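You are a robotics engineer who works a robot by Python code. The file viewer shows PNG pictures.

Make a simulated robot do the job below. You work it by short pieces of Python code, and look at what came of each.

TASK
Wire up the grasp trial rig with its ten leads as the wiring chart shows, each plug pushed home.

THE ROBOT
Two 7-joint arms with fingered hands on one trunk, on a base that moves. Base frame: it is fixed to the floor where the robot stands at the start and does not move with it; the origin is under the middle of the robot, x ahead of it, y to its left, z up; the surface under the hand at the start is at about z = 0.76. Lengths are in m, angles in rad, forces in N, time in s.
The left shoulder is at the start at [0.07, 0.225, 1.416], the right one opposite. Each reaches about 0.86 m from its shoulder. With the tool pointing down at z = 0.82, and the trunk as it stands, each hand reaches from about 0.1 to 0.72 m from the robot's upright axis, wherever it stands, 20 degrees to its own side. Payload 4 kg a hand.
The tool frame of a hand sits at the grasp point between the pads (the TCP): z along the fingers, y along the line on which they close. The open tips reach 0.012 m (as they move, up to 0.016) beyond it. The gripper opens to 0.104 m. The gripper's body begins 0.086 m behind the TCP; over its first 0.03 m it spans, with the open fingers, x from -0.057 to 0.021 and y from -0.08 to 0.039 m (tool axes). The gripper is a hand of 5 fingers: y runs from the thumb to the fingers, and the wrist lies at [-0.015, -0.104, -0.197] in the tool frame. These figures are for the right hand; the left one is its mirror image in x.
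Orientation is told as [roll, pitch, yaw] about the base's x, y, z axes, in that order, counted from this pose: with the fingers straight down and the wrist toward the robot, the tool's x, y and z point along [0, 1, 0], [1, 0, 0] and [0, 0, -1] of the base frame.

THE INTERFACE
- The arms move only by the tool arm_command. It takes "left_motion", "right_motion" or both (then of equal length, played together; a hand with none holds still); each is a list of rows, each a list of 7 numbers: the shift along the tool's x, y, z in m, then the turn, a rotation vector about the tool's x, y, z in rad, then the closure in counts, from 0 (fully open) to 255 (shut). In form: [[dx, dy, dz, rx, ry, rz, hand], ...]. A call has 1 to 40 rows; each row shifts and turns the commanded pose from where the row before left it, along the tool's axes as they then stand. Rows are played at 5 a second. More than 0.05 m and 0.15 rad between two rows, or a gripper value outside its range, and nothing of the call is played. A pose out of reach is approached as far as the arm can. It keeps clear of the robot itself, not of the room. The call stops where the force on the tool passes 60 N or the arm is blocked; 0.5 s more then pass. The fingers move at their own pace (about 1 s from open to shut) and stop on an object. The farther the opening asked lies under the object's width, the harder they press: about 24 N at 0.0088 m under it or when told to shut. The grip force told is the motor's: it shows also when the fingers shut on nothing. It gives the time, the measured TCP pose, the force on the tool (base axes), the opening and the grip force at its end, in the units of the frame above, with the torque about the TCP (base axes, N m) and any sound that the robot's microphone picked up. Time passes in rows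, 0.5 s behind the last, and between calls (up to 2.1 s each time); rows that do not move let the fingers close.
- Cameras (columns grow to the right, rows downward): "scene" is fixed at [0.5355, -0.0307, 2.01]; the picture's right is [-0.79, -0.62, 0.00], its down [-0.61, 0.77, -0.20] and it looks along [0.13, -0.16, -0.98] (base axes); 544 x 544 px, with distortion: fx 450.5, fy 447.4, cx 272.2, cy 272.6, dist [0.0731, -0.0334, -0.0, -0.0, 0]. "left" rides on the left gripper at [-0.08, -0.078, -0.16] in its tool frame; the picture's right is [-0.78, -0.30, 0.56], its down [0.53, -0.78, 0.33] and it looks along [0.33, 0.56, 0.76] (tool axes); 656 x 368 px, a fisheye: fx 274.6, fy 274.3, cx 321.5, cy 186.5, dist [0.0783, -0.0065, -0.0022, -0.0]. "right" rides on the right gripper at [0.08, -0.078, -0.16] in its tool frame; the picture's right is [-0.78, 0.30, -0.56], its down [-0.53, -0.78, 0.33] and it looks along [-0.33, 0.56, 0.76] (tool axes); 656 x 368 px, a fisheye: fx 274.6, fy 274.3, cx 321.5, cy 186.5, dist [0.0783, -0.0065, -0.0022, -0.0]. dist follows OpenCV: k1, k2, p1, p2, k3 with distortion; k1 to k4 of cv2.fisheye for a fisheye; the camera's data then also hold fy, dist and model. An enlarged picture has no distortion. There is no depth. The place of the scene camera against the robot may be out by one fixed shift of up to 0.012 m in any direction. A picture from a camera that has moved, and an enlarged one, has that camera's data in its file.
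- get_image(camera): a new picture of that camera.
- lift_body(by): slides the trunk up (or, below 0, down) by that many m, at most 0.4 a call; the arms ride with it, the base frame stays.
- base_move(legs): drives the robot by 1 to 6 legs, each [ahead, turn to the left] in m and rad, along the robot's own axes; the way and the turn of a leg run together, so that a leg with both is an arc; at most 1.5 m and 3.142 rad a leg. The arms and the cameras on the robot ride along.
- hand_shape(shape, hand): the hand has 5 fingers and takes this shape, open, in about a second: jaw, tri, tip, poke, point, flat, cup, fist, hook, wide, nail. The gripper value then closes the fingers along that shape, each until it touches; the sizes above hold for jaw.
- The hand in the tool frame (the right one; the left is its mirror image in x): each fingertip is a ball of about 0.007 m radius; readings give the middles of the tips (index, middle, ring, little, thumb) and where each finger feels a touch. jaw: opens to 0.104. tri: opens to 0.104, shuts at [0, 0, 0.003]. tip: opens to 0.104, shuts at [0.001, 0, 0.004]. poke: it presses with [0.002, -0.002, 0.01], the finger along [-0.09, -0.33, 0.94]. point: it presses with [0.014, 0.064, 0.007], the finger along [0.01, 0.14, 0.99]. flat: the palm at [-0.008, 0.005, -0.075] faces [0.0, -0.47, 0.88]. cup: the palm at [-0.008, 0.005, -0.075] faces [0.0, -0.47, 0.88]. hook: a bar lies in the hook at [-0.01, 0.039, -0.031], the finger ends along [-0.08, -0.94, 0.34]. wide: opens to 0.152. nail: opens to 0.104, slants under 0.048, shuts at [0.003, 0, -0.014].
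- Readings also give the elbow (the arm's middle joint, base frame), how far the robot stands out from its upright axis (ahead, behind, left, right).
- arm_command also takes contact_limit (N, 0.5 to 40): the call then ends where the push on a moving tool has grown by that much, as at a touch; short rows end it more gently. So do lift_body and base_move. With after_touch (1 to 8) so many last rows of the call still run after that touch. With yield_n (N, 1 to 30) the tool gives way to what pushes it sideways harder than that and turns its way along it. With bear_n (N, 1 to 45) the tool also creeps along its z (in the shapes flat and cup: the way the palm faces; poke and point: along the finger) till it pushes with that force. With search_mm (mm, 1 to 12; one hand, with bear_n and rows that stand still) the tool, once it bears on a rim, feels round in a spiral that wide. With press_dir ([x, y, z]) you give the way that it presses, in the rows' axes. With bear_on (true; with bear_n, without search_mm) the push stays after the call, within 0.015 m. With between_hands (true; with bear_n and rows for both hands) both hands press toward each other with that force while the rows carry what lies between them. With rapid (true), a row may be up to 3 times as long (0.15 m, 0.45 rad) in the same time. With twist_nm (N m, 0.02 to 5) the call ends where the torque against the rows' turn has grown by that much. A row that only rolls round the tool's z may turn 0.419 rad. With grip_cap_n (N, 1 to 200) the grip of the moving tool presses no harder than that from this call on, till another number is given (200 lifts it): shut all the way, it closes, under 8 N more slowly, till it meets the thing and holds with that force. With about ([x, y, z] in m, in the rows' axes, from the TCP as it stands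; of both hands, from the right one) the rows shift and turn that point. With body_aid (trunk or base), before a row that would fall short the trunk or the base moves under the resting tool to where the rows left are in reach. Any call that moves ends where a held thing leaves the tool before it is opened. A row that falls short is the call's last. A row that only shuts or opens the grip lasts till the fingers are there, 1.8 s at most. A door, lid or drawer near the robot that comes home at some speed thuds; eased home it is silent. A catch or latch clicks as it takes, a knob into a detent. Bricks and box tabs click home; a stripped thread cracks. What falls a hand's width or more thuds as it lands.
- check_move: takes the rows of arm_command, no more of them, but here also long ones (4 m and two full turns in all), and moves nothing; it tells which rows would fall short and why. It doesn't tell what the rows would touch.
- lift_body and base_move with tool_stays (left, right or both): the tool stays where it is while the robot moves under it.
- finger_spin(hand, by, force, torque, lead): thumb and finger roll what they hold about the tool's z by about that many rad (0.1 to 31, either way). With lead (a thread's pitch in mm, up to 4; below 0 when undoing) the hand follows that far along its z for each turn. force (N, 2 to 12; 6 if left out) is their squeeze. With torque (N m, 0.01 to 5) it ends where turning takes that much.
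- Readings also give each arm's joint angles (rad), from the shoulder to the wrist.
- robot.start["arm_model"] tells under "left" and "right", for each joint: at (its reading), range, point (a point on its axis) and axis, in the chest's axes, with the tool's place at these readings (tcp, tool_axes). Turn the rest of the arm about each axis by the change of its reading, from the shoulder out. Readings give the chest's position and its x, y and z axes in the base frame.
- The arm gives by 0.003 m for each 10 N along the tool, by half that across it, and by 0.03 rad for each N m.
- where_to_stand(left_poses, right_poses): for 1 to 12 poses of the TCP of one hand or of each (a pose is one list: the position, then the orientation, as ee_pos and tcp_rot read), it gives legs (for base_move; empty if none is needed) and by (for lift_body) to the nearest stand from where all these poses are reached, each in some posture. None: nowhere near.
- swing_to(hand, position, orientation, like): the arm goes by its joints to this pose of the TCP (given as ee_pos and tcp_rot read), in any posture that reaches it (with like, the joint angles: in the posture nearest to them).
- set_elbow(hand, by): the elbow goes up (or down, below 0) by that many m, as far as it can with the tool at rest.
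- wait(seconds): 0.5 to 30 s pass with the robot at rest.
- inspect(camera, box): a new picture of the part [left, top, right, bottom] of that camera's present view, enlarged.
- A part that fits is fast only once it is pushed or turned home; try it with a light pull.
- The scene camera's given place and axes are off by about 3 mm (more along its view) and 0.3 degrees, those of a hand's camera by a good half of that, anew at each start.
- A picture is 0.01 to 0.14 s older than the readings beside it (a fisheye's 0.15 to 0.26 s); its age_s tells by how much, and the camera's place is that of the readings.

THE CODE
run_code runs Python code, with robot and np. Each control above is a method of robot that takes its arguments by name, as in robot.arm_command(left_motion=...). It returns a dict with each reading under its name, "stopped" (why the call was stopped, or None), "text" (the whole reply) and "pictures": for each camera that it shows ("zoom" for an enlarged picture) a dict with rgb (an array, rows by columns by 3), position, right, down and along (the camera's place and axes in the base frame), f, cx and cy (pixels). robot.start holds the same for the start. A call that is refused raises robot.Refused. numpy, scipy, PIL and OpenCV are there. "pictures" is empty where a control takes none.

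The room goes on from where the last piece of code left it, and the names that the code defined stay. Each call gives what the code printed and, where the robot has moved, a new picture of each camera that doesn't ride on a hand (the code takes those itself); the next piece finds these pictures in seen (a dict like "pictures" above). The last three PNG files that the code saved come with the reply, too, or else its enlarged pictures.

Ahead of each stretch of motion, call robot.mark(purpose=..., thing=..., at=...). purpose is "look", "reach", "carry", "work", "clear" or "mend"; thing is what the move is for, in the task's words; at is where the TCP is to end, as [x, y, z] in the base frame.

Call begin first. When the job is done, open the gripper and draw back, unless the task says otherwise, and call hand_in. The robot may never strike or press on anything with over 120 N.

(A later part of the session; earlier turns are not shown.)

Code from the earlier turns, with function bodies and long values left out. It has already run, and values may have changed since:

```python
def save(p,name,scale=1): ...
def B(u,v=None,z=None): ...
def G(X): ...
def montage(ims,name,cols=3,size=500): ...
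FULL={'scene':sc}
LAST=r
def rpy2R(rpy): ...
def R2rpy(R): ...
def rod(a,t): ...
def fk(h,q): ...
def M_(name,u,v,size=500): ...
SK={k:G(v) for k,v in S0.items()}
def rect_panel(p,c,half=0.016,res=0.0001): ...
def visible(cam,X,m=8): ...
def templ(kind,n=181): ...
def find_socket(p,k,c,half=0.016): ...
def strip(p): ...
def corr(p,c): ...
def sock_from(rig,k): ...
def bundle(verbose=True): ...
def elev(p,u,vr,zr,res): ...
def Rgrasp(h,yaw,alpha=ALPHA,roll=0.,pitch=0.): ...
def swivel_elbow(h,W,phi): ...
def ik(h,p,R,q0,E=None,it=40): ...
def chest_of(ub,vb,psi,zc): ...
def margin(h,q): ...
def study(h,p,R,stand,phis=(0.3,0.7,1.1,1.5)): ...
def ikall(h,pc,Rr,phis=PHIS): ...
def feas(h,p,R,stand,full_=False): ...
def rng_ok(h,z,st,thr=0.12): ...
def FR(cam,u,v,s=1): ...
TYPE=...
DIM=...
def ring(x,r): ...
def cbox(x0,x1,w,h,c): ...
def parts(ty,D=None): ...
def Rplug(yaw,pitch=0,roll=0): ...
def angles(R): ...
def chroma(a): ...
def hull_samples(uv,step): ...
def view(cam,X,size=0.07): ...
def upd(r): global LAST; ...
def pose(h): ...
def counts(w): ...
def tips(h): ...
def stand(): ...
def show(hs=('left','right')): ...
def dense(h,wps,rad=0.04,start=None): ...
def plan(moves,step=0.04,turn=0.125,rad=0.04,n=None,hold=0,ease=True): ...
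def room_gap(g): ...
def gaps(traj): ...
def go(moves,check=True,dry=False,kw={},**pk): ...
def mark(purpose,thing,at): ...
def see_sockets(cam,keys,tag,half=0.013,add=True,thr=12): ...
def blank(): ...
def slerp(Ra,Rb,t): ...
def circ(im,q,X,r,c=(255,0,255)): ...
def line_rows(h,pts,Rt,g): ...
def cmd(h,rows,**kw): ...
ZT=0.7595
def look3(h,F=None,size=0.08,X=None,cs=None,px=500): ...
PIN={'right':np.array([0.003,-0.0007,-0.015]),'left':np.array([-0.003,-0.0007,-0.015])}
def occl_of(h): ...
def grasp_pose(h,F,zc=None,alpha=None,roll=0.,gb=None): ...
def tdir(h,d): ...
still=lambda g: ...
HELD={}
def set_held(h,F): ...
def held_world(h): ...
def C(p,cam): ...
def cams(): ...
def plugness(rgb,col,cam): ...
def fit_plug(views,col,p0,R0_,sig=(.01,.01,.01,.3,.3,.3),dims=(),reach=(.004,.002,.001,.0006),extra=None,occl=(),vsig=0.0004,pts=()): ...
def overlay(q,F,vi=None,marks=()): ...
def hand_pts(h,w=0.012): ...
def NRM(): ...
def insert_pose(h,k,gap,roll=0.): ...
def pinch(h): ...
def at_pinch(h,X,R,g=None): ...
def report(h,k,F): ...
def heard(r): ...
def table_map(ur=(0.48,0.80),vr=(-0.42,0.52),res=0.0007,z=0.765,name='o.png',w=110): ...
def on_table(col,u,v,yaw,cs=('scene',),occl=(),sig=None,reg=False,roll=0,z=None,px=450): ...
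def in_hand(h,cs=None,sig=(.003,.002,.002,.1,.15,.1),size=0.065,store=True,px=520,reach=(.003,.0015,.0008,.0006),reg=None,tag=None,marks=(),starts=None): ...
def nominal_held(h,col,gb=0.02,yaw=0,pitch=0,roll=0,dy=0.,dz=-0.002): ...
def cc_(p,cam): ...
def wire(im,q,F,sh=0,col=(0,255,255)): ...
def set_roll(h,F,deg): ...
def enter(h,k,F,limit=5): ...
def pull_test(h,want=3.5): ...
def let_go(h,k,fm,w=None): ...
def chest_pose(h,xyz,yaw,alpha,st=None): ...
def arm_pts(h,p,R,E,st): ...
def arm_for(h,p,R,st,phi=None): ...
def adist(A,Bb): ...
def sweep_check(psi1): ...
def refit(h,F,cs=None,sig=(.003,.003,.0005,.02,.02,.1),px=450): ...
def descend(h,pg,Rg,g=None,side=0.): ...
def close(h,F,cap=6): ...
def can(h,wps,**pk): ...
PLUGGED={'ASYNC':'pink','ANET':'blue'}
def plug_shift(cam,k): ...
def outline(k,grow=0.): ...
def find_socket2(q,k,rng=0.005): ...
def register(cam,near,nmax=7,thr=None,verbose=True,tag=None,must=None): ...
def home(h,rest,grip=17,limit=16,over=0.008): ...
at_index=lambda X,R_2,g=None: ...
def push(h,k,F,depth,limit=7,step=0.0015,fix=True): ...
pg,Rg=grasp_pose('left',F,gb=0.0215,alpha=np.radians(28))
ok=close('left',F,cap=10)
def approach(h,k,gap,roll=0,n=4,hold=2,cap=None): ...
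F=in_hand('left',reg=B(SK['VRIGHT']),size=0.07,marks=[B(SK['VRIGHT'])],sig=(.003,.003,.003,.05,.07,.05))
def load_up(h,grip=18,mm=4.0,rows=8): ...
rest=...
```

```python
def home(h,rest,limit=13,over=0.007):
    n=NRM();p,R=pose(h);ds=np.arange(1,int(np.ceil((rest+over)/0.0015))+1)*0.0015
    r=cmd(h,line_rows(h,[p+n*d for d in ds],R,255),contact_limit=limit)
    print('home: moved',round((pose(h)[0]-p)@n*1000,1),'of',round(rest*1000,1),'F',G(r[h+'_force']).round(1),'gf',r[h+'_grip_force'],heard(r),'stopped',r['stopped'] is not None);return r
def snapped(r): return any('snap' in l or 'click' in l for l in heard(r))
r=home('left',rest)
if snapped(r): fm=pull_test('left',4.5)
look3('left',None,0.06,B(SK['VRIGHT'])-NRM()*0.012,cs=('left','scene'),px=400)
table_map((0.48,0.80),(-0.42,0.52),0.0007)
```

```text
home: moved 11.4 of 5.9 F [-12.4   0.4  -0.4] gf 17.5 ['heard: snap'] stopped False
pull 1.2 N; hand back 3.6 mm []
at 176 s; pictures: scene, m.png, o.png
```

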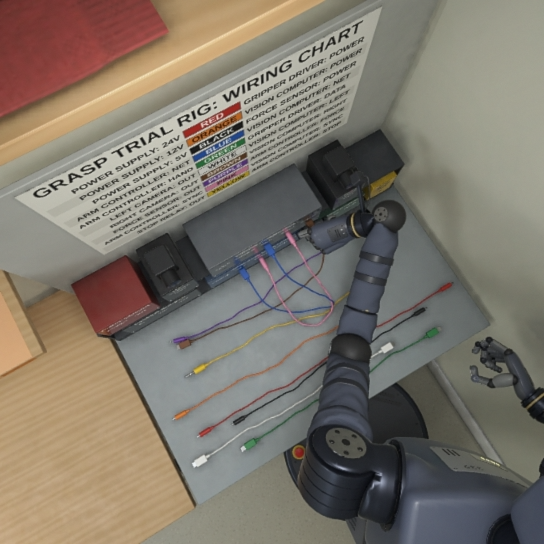

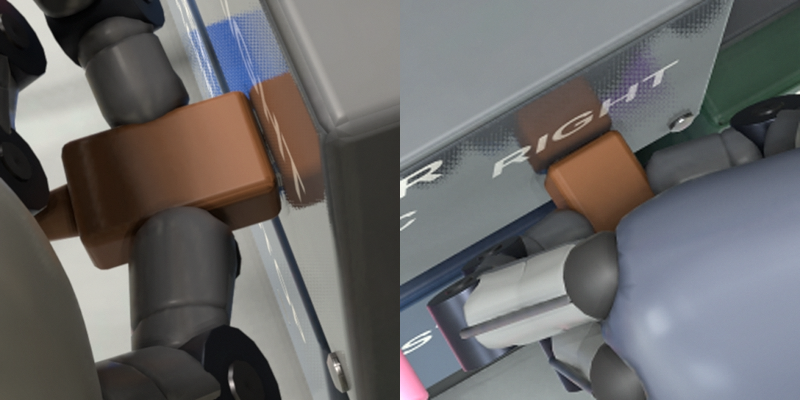

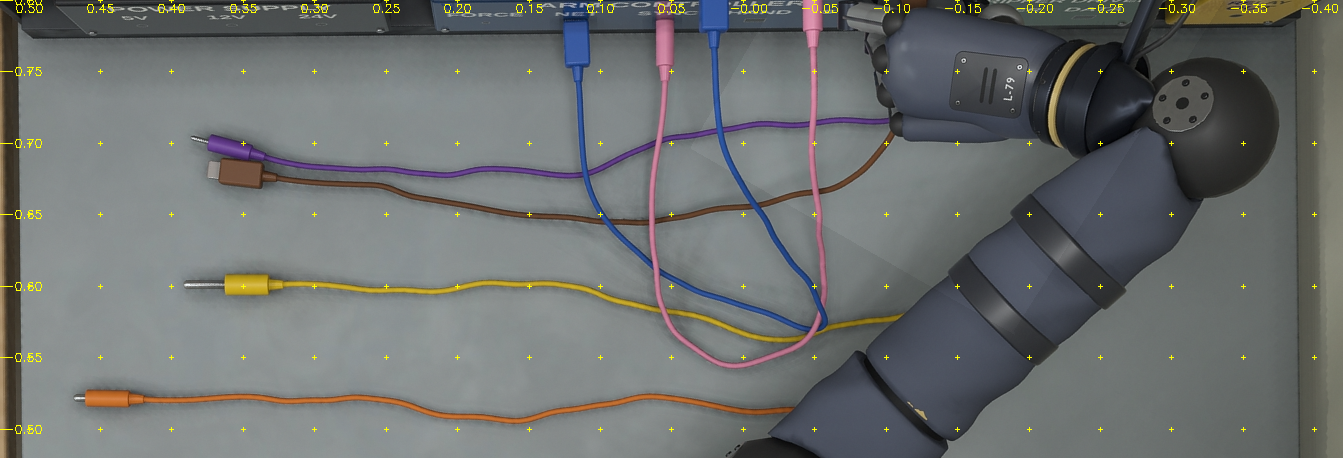

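```python
def pull_test(h,want=4):
    n=NRM();p,R=pose(h);f=-(np.array(LAST[h+'_force'])@n);d=0.00068*(f+want)
    r=cmd(h,line_rows(h,[p-n*d*x for x in(0.4,0.8,1,1,1)],R,255));fm=np.array(r[h+'_mean force'])@n
    print('pull',round(fm,1),'N; hand back',round((p-pose(h)[0])@n*1000,1),'mm',heard(r));return fm
fm=pull_test('left',4.5);PLUGGED['VRIGHT']='brown'
let_go('left','VRIGHT',fm)
F=dict(col='yellow',p=B(0.601,-0.236,ZT+0.007),R=Rplug(np.radians(-86)))
pg,Rg=grasp_pose('left',F,gb=0.021,alpha=np.radians(32));p,R=pose('left')
mark('reach','yellow lead, right plug',pg)
mv={'left':[(p+B(-0.016,-0.002,0.028),R),(p+B(-0.08,-0.09,0.03),slerp(R,Rg,0.45),counts(0.024)),(pg+B(0,-0.01,0.08),Rg),(pg+[0,0,0.032],Rg)]}
go(mv,hold=2);show(['left'])
F=refit('left',F,sig=(.006,.006,.0005,.02,.02,.15))
a=F['ims'][0];b=overlay(view('scene',B(0.66,-0.1,0.8),0.3)[1],F);montage([a,b],'m.png',2,500)
```

```text
pull 7.0 N; hand back 2.3 mm []
rows 18 | every row is in reach
left fingertips at the last pose, as now bent (base frame): [[0.496, -0.433, 0.799], [0.482, -0.4, 0.823], [0.484, -0.381, 0.821], [0.488, -0.368, 0.821], [0.455, -0.419, 0.8]] | {('left', 'rig'): (0.0195, 0, 1)}
t 182.5 stopped: None stand [ 0.123  0.049 -0.754  1.261] {'left_mean force': [-0.01, -0.23, -0.47], 'right_mean force': [0.11, 0.08, 0.0]}
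  left tcp [ 0.602  -0.2219  0.788 ] F [0.  0.8 0.2] w 0.0248 gf 0.1 elbow [0.417 0.192 0.943] q [0.099, 0.274, -0.581, 1.712, -0.356, -1.091, 1.751]
yellow [ 0.604  -0.2348  0.7667] yaw,pitch,roll [-79.    0.1  -0. ] [42] 0.31
at 183 s; pictures: scene, m.png
```

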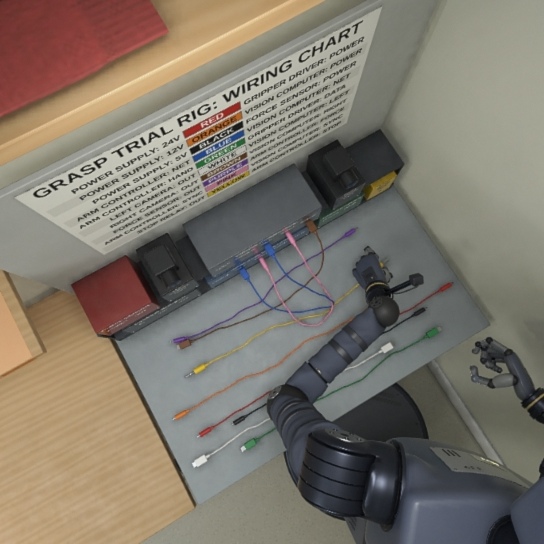

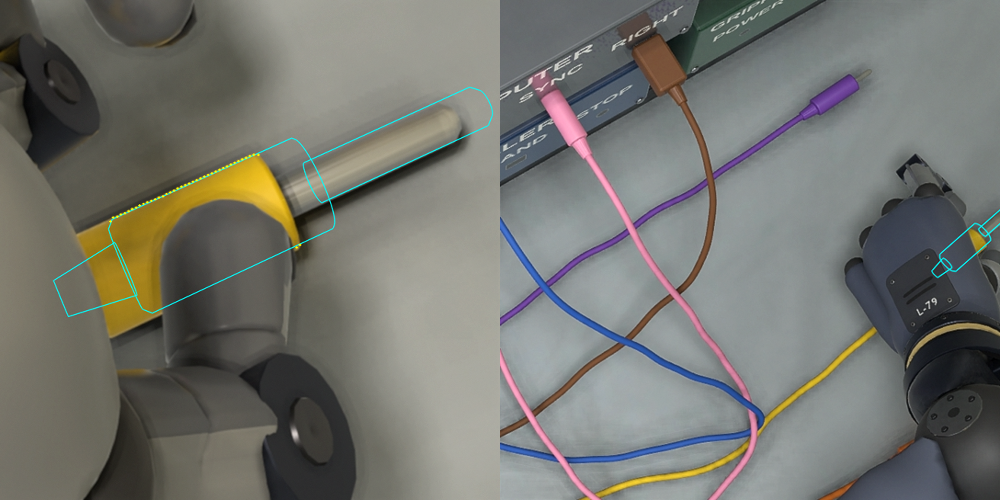

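```python
import inspect as _i
cams(); F=on_table('yellow',0.603,-0.230,-79,('left',),occl=occl_of('left'))
show()
table_map(ur=(0.31,0.80),vr=(-0.42,0.52))
save(FULL['left'],'l.png',2)
```

```text
yellow [ 0.6027 -0.2289  0.7667] yaw,pitch,roll [-78.6   0.1  -0.1] [63] 0.34
t 182.5 stopped: None stand [ 0.123  0.049 -0.754  1.261] {'left_mean force': [-0.01, -0.23, -0.47], 'right_mean force': [0.11, 0.08, 0.0]}
  left tcp [ 0.602  -0.2219  0.788 ] F [0.  0.8 0.2] w 0.0248 gf 0.1 elbow [0.417 0.192 0.943] q [0.099, 0.274, -0.581, 1.712, -0.356, -1.091, 1.751]
  right tcp [ 0.2991 -0.228   0.9195] F [-0.6 -0.2 -0.5] w 0.0249 gf 0.0 elbow [-0.129 -0.081  0.974] q [-0.586, 0.122, 0.072, 2.306, 1.089, -0.986, 0.169]
at 183 s; pictures: m.png, o.png, l.png
```

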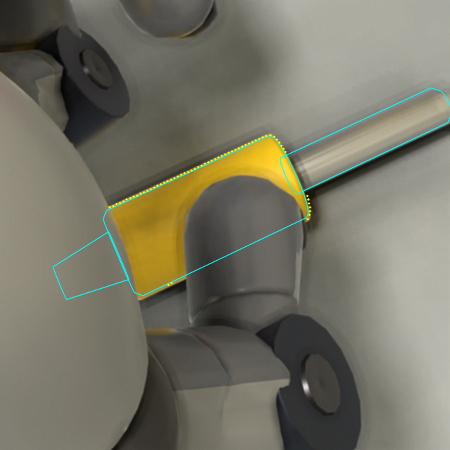

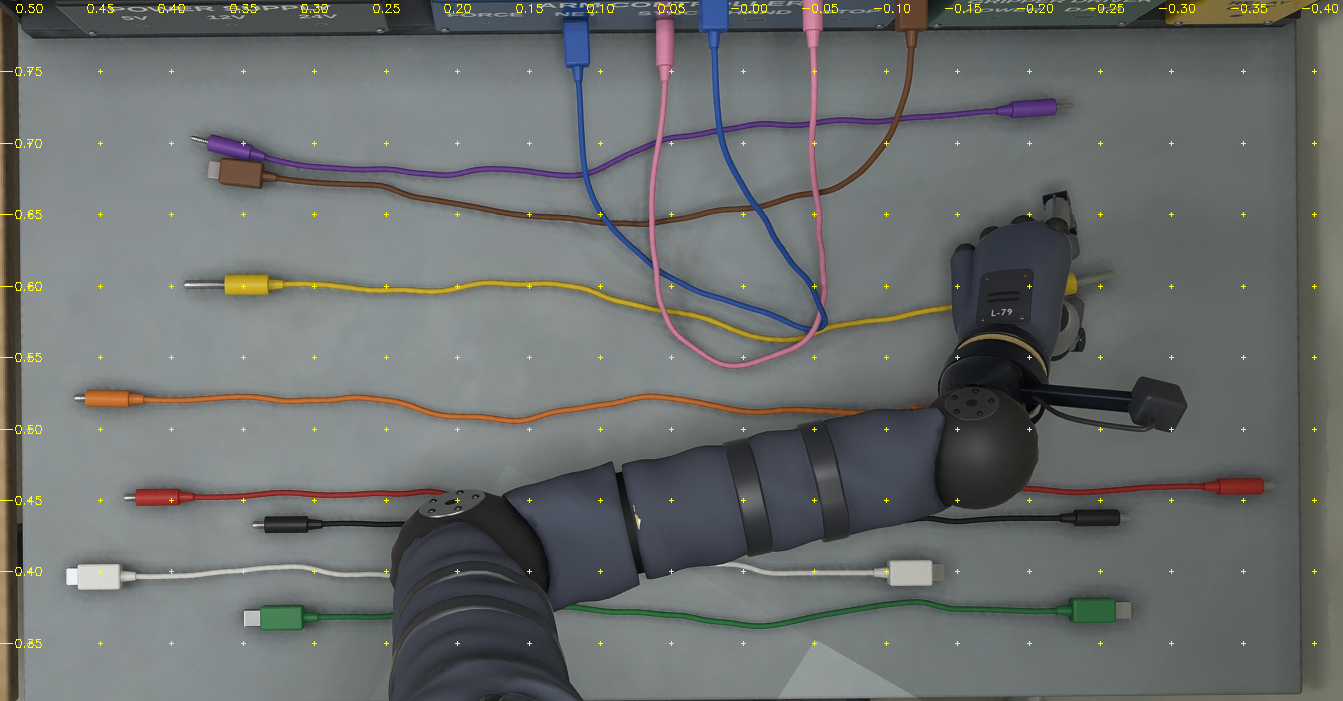

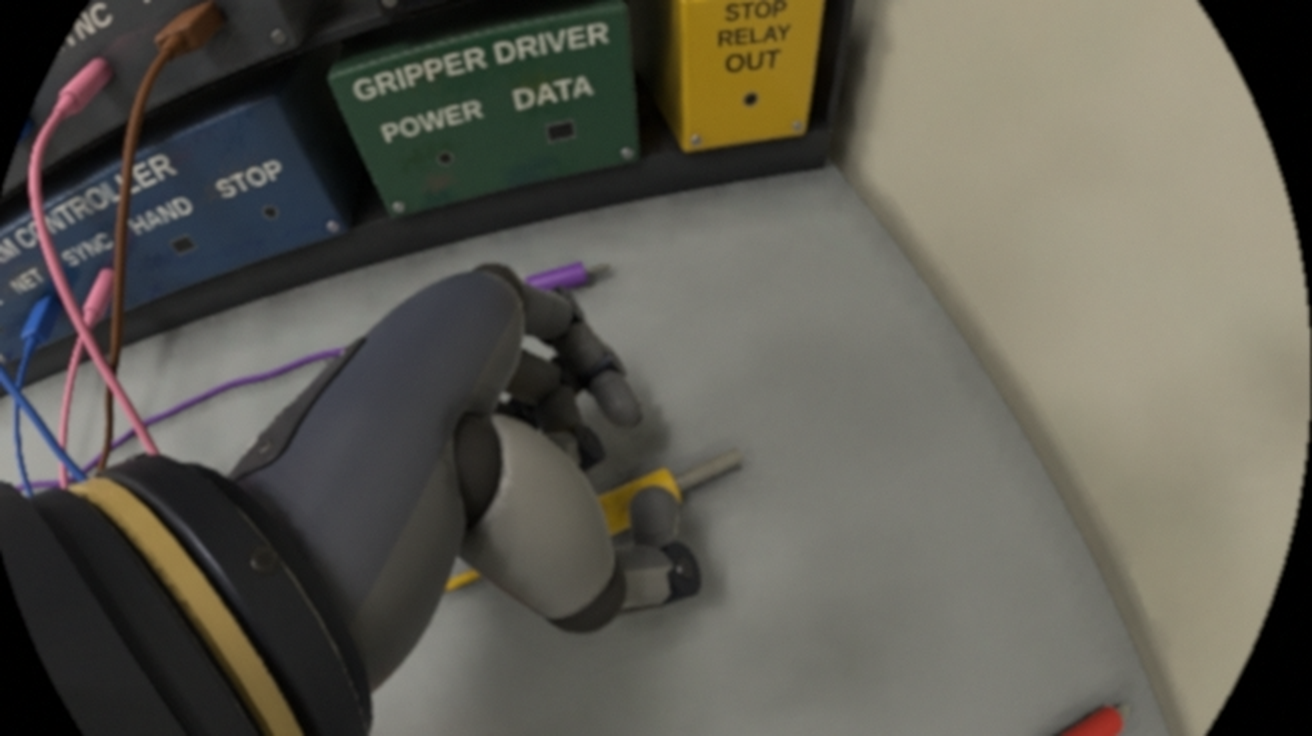

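```python
pg,Rg=grasp_pose('left',F,gb=0.021,alpha=np.radians(31),zc=ZT+0.0085)
mark('reach','yellow lead, right plug',pg)
hgt=descend('left',pg,Rg)
if hgt<0.0105:
    ok=close('left',F,6);print(ok)
    look3('left',held_world('left'),cs=('left','scene'))
    print(HELD['left'])
    for roll in(-0.2,-0.3,-0.45,-0.6):
        nominal_held('left','yellow',0.021,0,8,0)
        pi_,Ri=insert_pose('left','ASTOP',-0.029,roll)
        print(roll,gaps({'left':[(pi_,Ri,225)]}),feas('left',pi_,Ri,stand()))
        P_=np.array([G(pi_+Ri@a) for a,r in hand_pts('left')]);rr=np.array([r for a,r in hand_pts('left')])
        d=np.linalg.norm(P_-np.array([0.734,-0.08,0.9237]),axis=1)-rr;print(' to brown relief',d.min().round(3),d.argmin(),P_[[4,11,14,15,18]].round(3).tolist())
```

```text
down: tips above table [6.4 7.8] F [ 0.7 -0.2  0. ] True [None, None, None, None, [0.0016, -0.0217, -0.0073]]
closed: sep 24.8 gf 6.0 [[-0.0045, 0.0109, -0.0137], [-0.0033, -0.0139, -0.0151]] [[-0.0028, 0.0083, -0.0119], None, None, None, [-0.0028, -0.0101, -0.0133]]
True
{'col': 'yellow', 'p': array([-0.019 , -0.0007, -0.0031]), 'R': array([[-0.8572,  0.    , -0.515 ],
       [ 0.    ,  1.    , -0.    ],
       [ 0.515 , -0.    , -0.8572]])}
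-0.2 {('left', 'rig'): (0.0131, 0, 2)} 0.26012498351585855
 to brown relief 0.004 15 [[0.728, -0.015, 0.873], [0.677, -0.041, 0.863], [0.722, -0.093, 0.885], [0.704, -0.071, 0.917], [0.656, -0.132, 0.992]]
-0.3 {('left', 'rig'): (0.0131, 0, 2)} 0.2957233440679836
 to brown relief 0.008 15 [[0.728, -0.01, 0.868], [0.677, -0.037, 0.86], [0.722, -0.086, 0.888], [0.704, -0.061, 0.917], [0.656, -0.114, 0.998]]
-0.45 {('left', 'rig'): (0.0131, 0, 2)} 0.33048668875246023
 to brown relief 0.014 14 [[0.728, -0.003, 0.86], [0.677, -0.031, 0.856], [0.722, -0.075, 0.891], [0.703, -0.046, 0.916], [0.655, -0.087, 1.004]]
-0.6 {('left', 'rig'): (0.0131, 0, 2)} 0.3896722866854646
 to brown relief 0.015 14 [[0.728, 0.002, 0.851], [0.677, -0.026, 0.851], [0.722, -0.064, 0.892], [0.703, -0.032, 0.913], [0.655, -0.059, 1.006]]
at 187 s; pictures: scene, m.png
```

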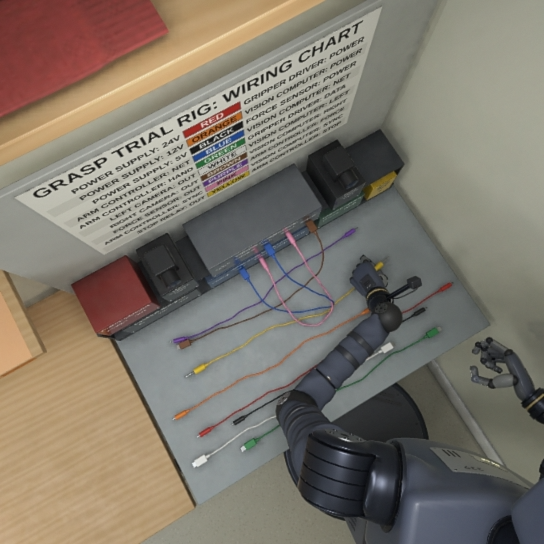

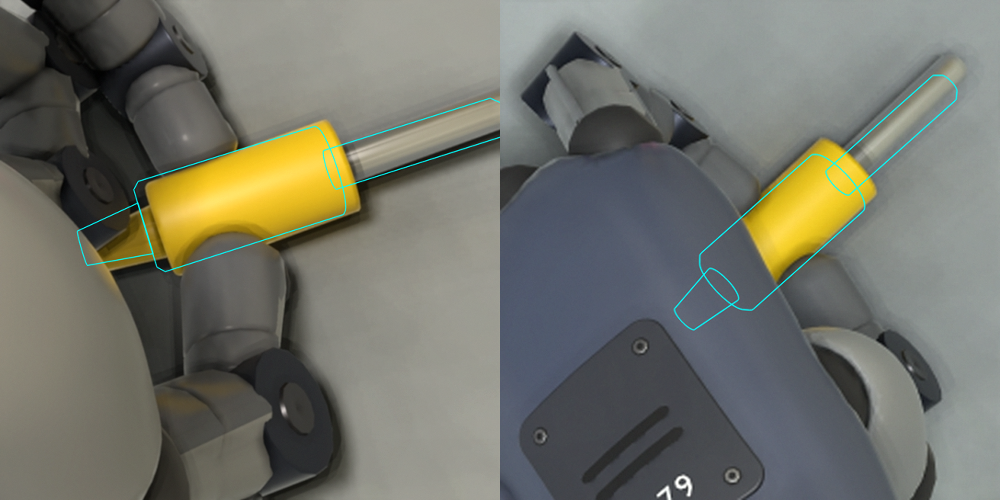

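```python
h='left';k='ASTOP'
nominal_held(h,'yellow',0.023,0,6,0)
roll=-0.2
pi_,Ri=insert_pose(h,k,0.012,roll);p,R=pose(h);c0=pinch(h);ci=pi_+Ri@PIN[h];print(G(c0),G(ci))
wps=[at_pinch(h,c0+B(0,0,0.024),R,255),at_pinch(h,B(0.665,-0.160,0.815),slerp(R,Ri,0.8)),at_pinch(h,ci+B(-0.008,-0.05,0),Ri),(pi_,Ri)]
mark('carry','yellow lead, right plug to ARM CONTROLLER STOP',pi_)
r=go({h:wps},step=0.018,turn=0.10,rad=0.025,hold=2)
show((h,))
F=in_hand(h,reg=B(SK[k]),size=0.10,marks=[B(SK[k])],sig=(.003,.003,.002,.15,.15,.15),starts=[(0,0,0),(0,-6,0),(0,6,0),(7,0,0),(-7,0,0)])
report(h,k,F);save(FULL['left'],'l.png',2)
```

```text
[ 0.5978 -0.2084  0.7687] [ 0.7108 -0.0606  0.8206]
rows 22 | every row is in reach
left fingertips at the last pose, as now bent (base frame): [[0.642, -0.313, 0.816], [0.611, -0.309, 0.848], [0.592, -0.306, 0.847], [0.58, -0.302, 0.847], [0.632, -0.335, 0.821]] | {('left', 'table'): (0.0081, 0, 1)}
t 191.7 stopped: None stand [ 0.123  0.049 -0.754  1.261] {'left_mean force': [0.05, -0.63, -0.24], 'left_touch': [[-0.0022, 0.007, -0.0137], None, None, None, [-0.0032, -0.0078, -0.0153]], 'right_mean force': [0.56, -0.32, 0.31]}
  left tcp [ 0.7159 -0.0592  0.8035] F [ 0.4 -0.7  0.4] w 0.0094 gf 2.6 elbow [0.429 0.117 0.949] q [0.265, 0.108, -0.195, 1.513, -0.487, -1.871, 2.585]
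left 3; scene 7; in hand: front rel. pinch [22.7 -2.4  0.1] yaw,pitch,roll [-0.7  7.6 -0.6] [112, 72] 0.38 sd [0.3  0.34 0.85] [7.4 0.7 0.2]
tip rel. socket (in,left,up) mm [-11.72   1.14  -1.88] front gap 40.71 yaw,pitch,roll deg [ -0.1   1.4 -12.1]
at 192 s; pictures: scene, m.png, l.png
```

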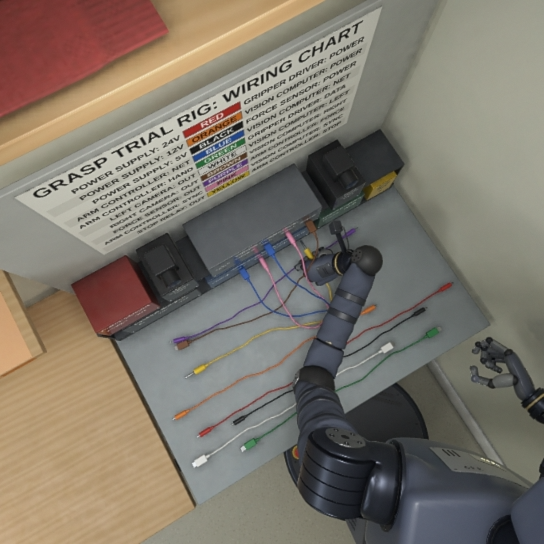

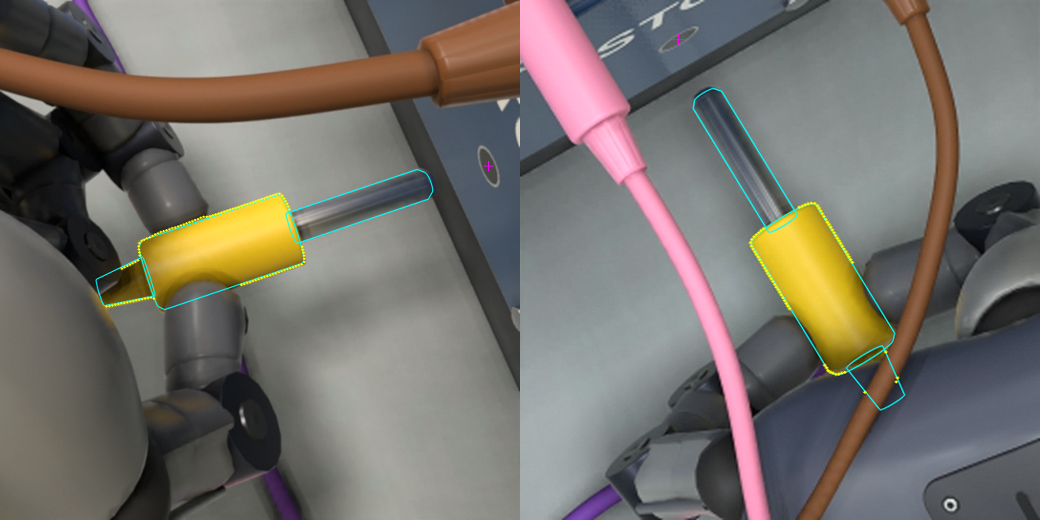

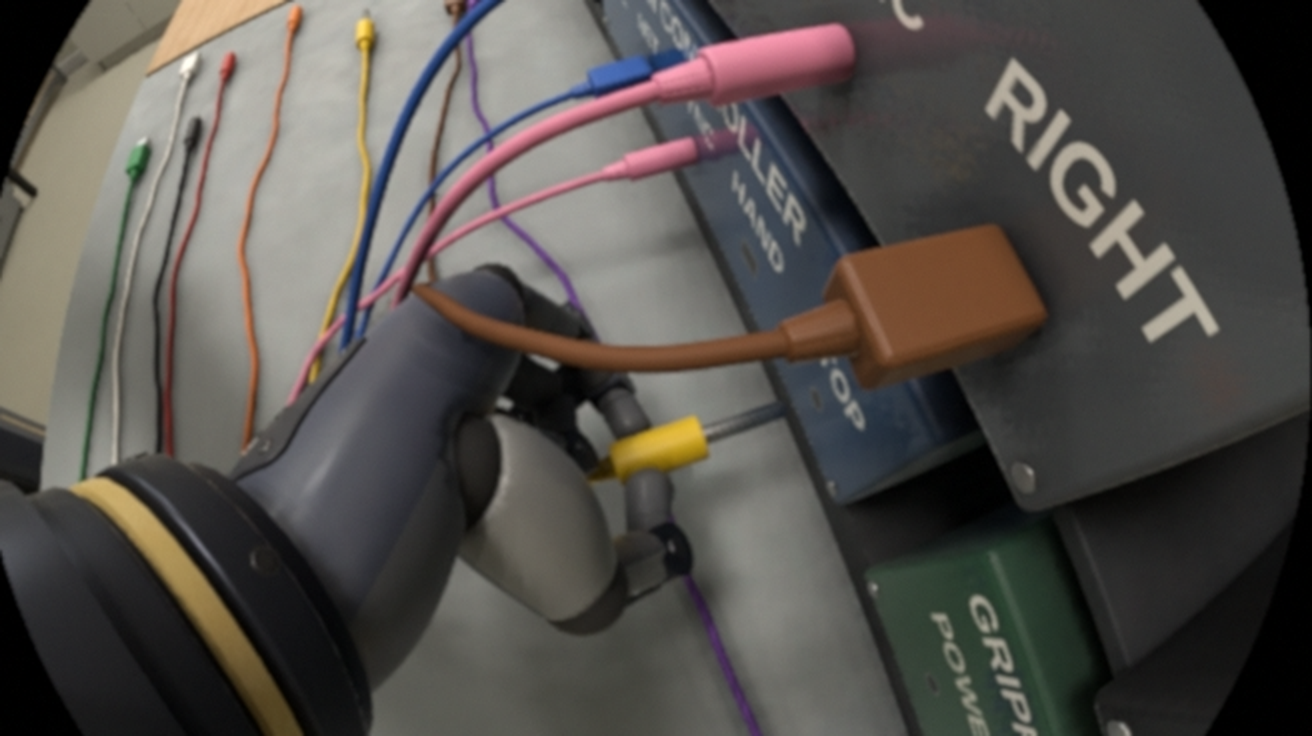

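```python
roll=-0.33
approach(h,k,0.003,roll)
F=in_hand(h,reg=B(SK[k]),size=0.09,marks=[B(SK[k])],sig=(.002,.002,.002,.08,.08,.08))
d=report(h,k,F);save(FULL['left'],'l.png',2)
```

```text
gaps at home {('left', 'rig'): (0.0153, 0, 2)}
left 2; scene 7; in hand: front rel. pinch [22.7 -2.2  0.9] yaw,pitch,roll [-0.5  6.9 -0.9] [74, 76] 0.4 sd [0.32 0.45 1.17] [4.5 0.7 0.3]
tip rel. socket (in,left,up) mm [-3.13 -0.8   0.48] front gap 32.13 yaw,pitch,roll deg [ -0.1  -0.7 -19.7]
at 193 s; pictures: scene, m.png, l.png
```

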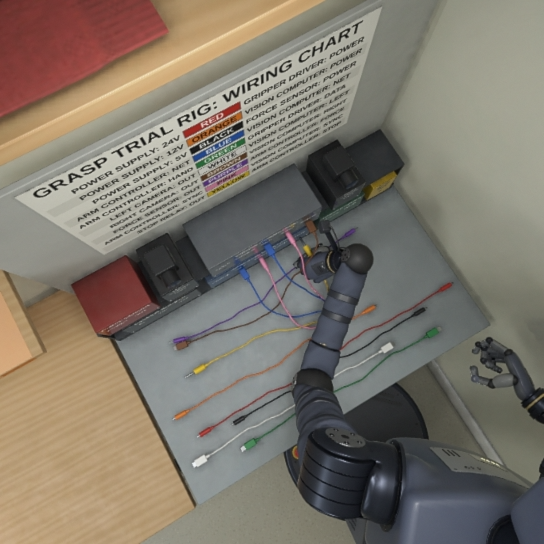

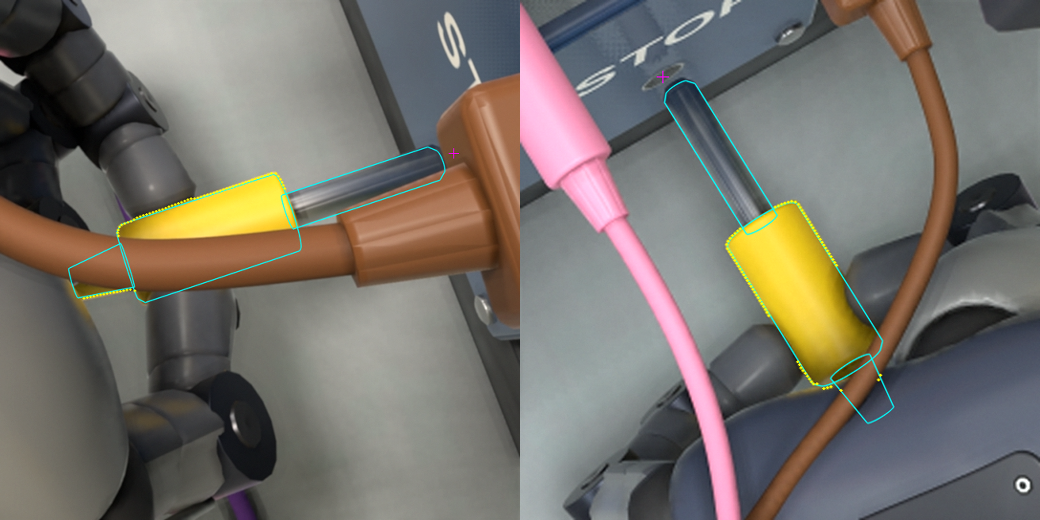

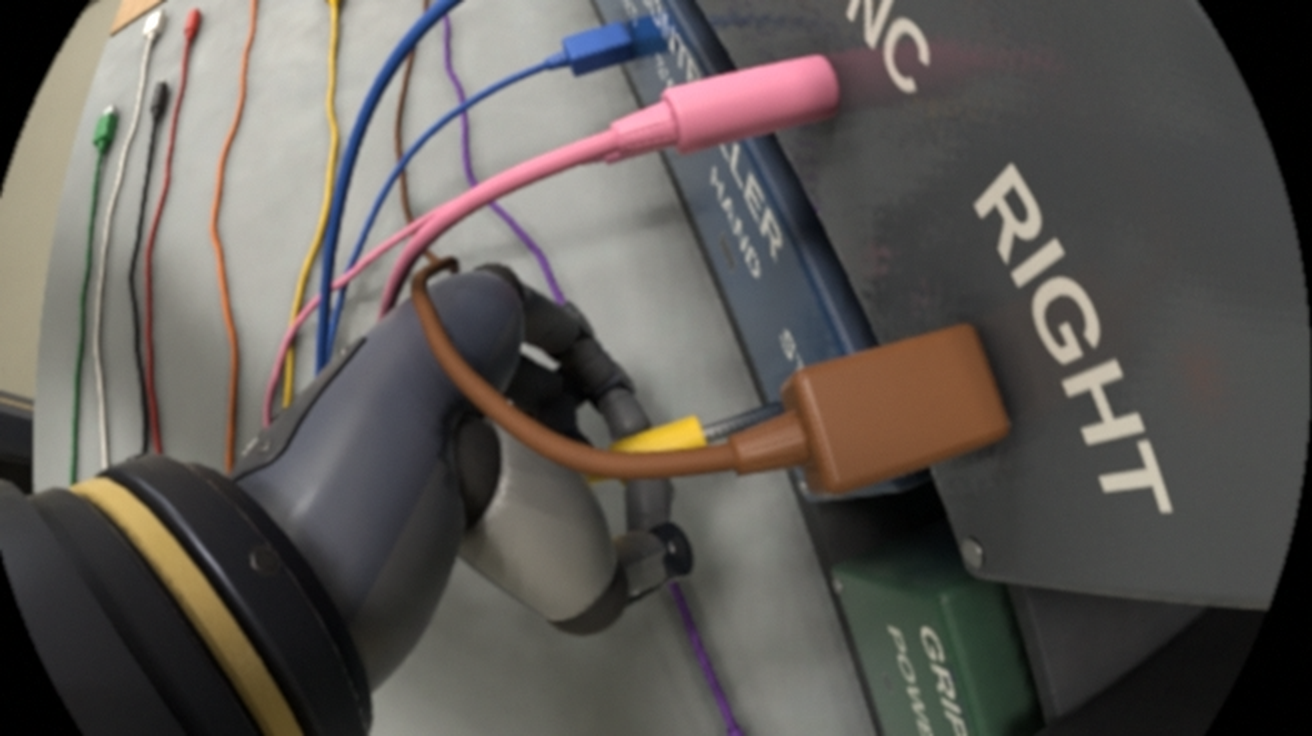

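```python
rest=enter(h,k,F,limit=3.5)
show((h,))
cams();save(FULL['left'],'l.png',2)
montage([overlay(view(c,B(SK[k])-NRM()*0.02,0.10)[1],held_world(h)) for c in('left','scene')],'m.png',2,500)
```

```text
moved 17.4 mm; []
front gap now about 14.7 F [-0.4  0.5 -1.2] True
t 196.1 stopped: stopped in row 13 (left hand): the force on the tool changed by as much as was asked; the commanded pose now lies on the row's line, as far along as the tool got stand [ 0.123  0.049 -0.754  1.261] {'left_touch': [[-0.0027, 0.0061, -0.0127], None, None, None, [-0.0029, -0.0077, -0.0156]]}
  left tcp [ 0.7415 -0.0632  0.8063] F [-0.4  0.5 -1.2] w 0.009 gf 4.8 elbow [0.435 0.117 0.951] q [0.274, 0.122, -0.101, 1.527, -0.389, -1.785, 2.555]
at 196 s; pictures: scene, l.png, m.png
```

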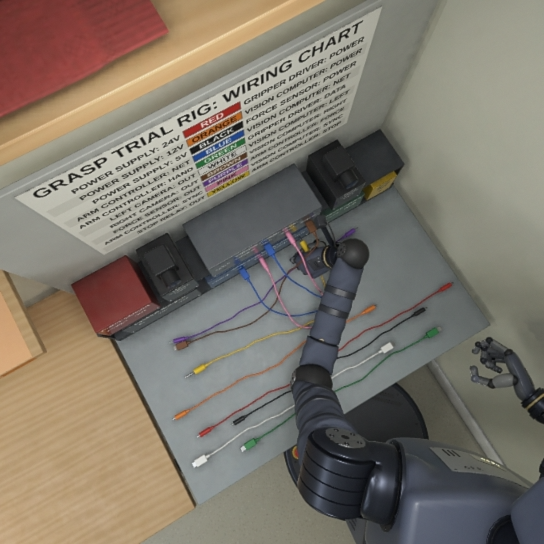

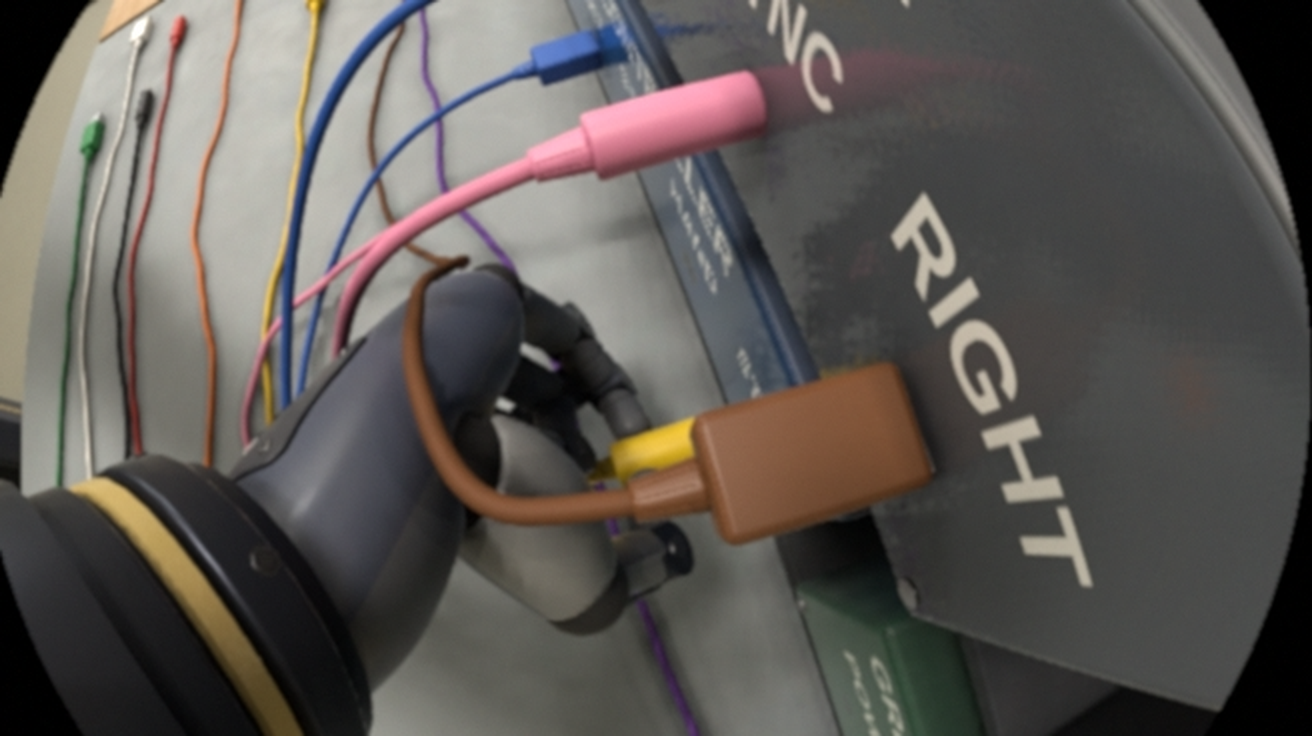

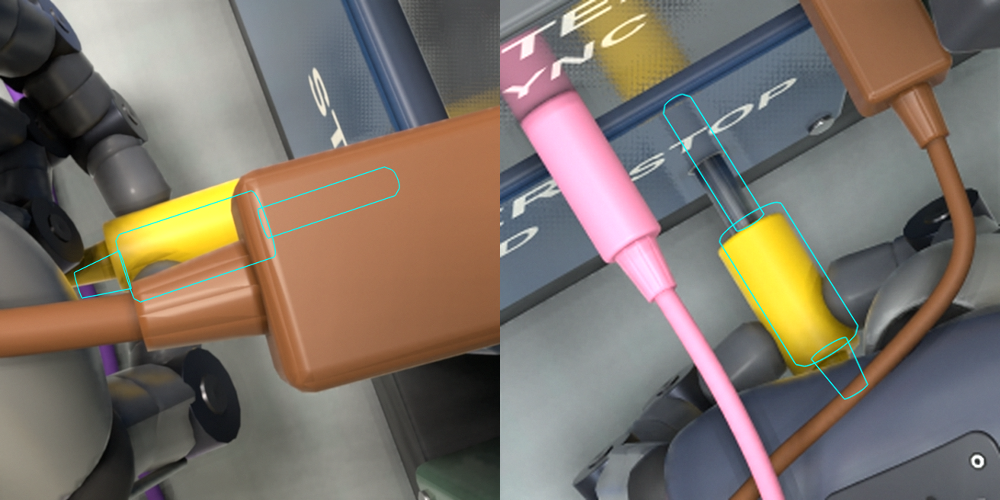

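```python
rest-=load_up(h)
r=home(h,rest)
print(snapped(r));show((h,))
cams();save(FULL['left'],'l.png',2)
montage([overlay(view(c,B(SK[k])-NRM()*0.02,0.10)[1],held_world(h)) for c in('left','scene')],'m.png',2,500)
```

```text
load: moved 0.7 F [-1.8  2.4 -0.9] gf 18.2 []
home: moved 16.7 of 14.0 F [-13.    1.7  -1.8] gf 17.7 ['heard: snap'] stopped False
True
t 201.2 stopped: None stand [ 0.12   0.051 -0.754  1.262] {'left_touch': [[-0.0027, 0.0076, -0.0145], None, None, None, [-0.0026, -0.0082, -0.0161]]}
  left tcp [ 0.759  -0.0623  0.8057] F [-13.    1.7  -1.8] w 0.0081 gf 17.7 elbow [0.443 0.113 0.961] q [0.319, 0.133, -0.082, 1.456, -0.379, -1.751, 2.541]
at 201 s; pictures: scene, l.png, m.png
```

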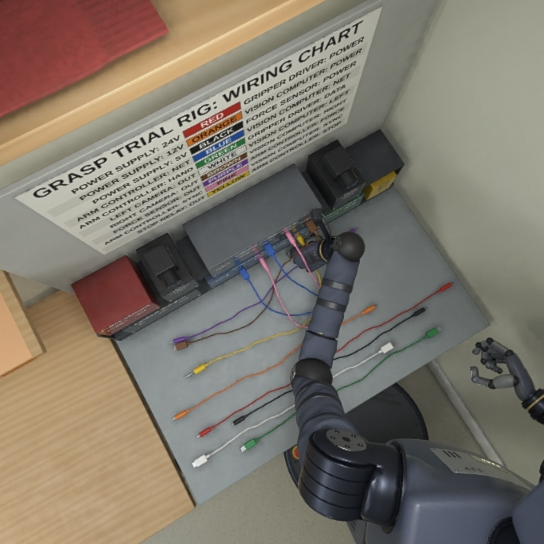

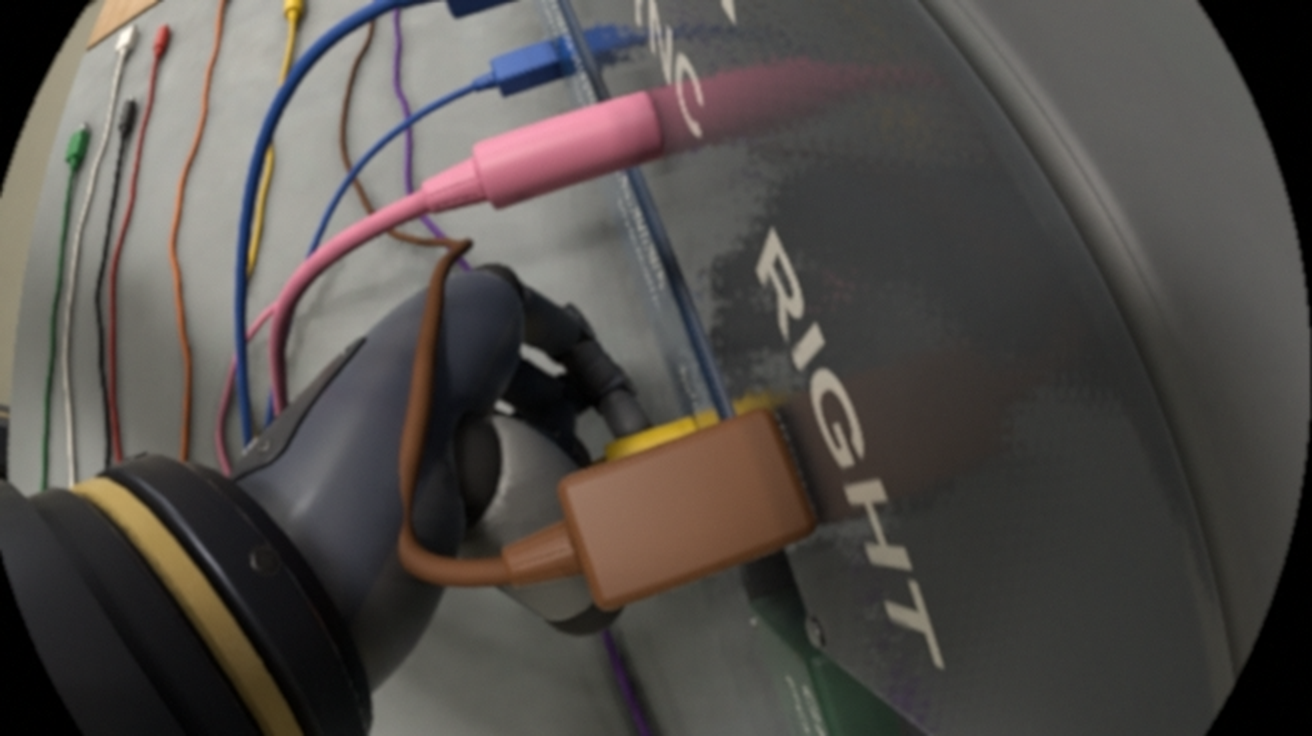

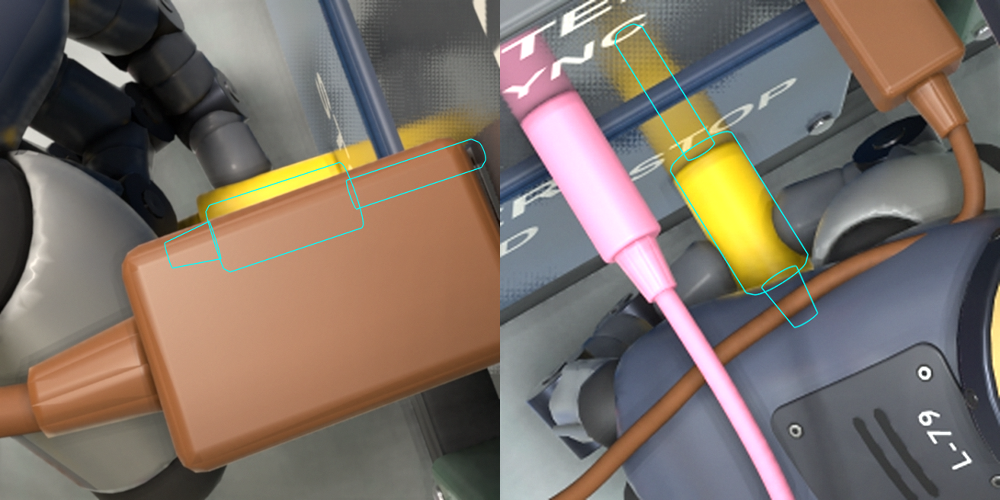

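```python
fm=pull_test(h)
if fm>2:
    let_go(h,k,fm);print(PLUGGED)
st=stand()
for col,(u,v) in dict(green=(0.373,-0.259),black=(0.438,-0.264),red=(0.46,-0.365),white=(0.40,-0.132),orange=(0.51,-0.148)).items():
    Fx=dict(p=B(u,v,ZT+0.006),R=Rplug(-np.pi/2));pg,Rg=grasp_pose('left',Fx,gb=0.021,alpha=np.radians(30))
    print(col,[(ps,round(float(feas('left',pg,Rg,(st[0],st[1],ps,st[3]))),2)) for ps in(-0.9,-0.75,-0.6,-0.4,-0.2,0)])
    A=arm_for('left',pg,Rg,st)
    if A: print('   dist to right arm',adist(A[0],arm_pts('right',*pose('right'),np.array(LAST['right_elbow']),st)),A[2]['E'].round(2),A[2]['q'].round(2))
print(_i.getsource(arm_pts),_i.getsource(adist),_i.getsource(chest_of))
blank()
```

```text
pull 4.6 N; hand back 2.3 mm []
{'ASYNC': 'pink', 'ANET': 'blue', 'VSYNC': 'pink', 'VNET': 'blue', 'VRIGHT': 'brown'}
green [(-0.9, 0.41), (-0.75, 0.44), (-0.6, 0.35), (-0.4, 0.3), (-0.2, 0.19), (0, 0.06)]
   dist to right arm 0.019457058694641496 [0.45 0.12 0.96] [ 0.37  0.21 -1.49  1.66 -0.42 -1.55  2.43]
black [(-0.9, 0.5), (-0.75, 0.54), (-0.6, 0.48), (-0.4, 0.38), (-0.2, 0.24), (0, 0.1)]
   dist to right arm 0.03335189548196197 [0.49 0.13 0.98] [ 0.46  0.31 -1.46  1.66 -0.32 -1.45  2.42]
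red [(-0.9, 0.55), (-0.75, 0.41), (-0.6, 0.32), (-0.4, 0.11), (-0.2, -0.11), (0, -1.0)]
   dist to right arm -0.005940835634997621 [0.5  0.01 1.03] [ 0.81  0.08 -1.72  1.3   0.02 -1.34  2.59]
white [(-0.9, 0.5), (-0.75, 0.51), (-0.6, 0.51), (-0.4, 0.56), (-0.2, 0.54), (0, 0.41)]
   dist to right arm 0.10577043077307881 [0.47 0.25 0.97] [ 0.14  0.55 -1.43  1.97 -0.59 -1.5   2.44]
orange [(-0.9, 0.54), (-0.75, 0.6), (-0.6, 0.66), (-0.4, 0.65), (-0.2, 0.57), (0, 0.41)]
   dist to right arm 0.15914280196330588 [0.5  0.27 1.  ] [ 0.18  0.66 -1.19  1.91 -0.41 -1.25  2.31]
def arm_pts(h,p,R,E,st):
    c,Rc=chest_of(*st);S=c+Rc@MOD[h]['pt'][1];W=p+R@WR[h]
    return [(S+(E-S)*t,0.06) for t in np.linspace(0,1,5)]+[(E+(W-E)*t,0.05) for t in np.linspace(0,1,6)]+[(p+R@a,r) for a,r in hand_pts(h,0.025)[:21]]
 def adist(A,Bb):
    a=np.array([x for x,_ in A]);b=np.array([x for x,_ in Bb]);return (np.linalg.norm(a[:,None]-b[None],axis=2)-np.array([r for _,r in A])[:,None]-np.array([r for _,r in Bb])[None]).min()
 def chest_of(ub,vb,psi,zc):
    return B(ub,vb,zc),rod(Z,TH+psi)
at 203 s; pictures: scene, m.png
```

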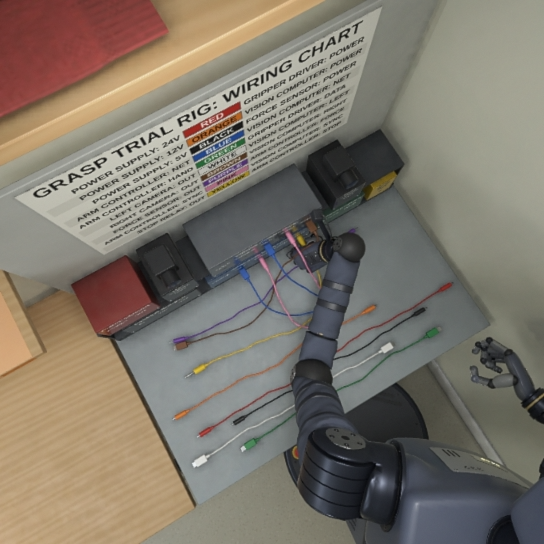

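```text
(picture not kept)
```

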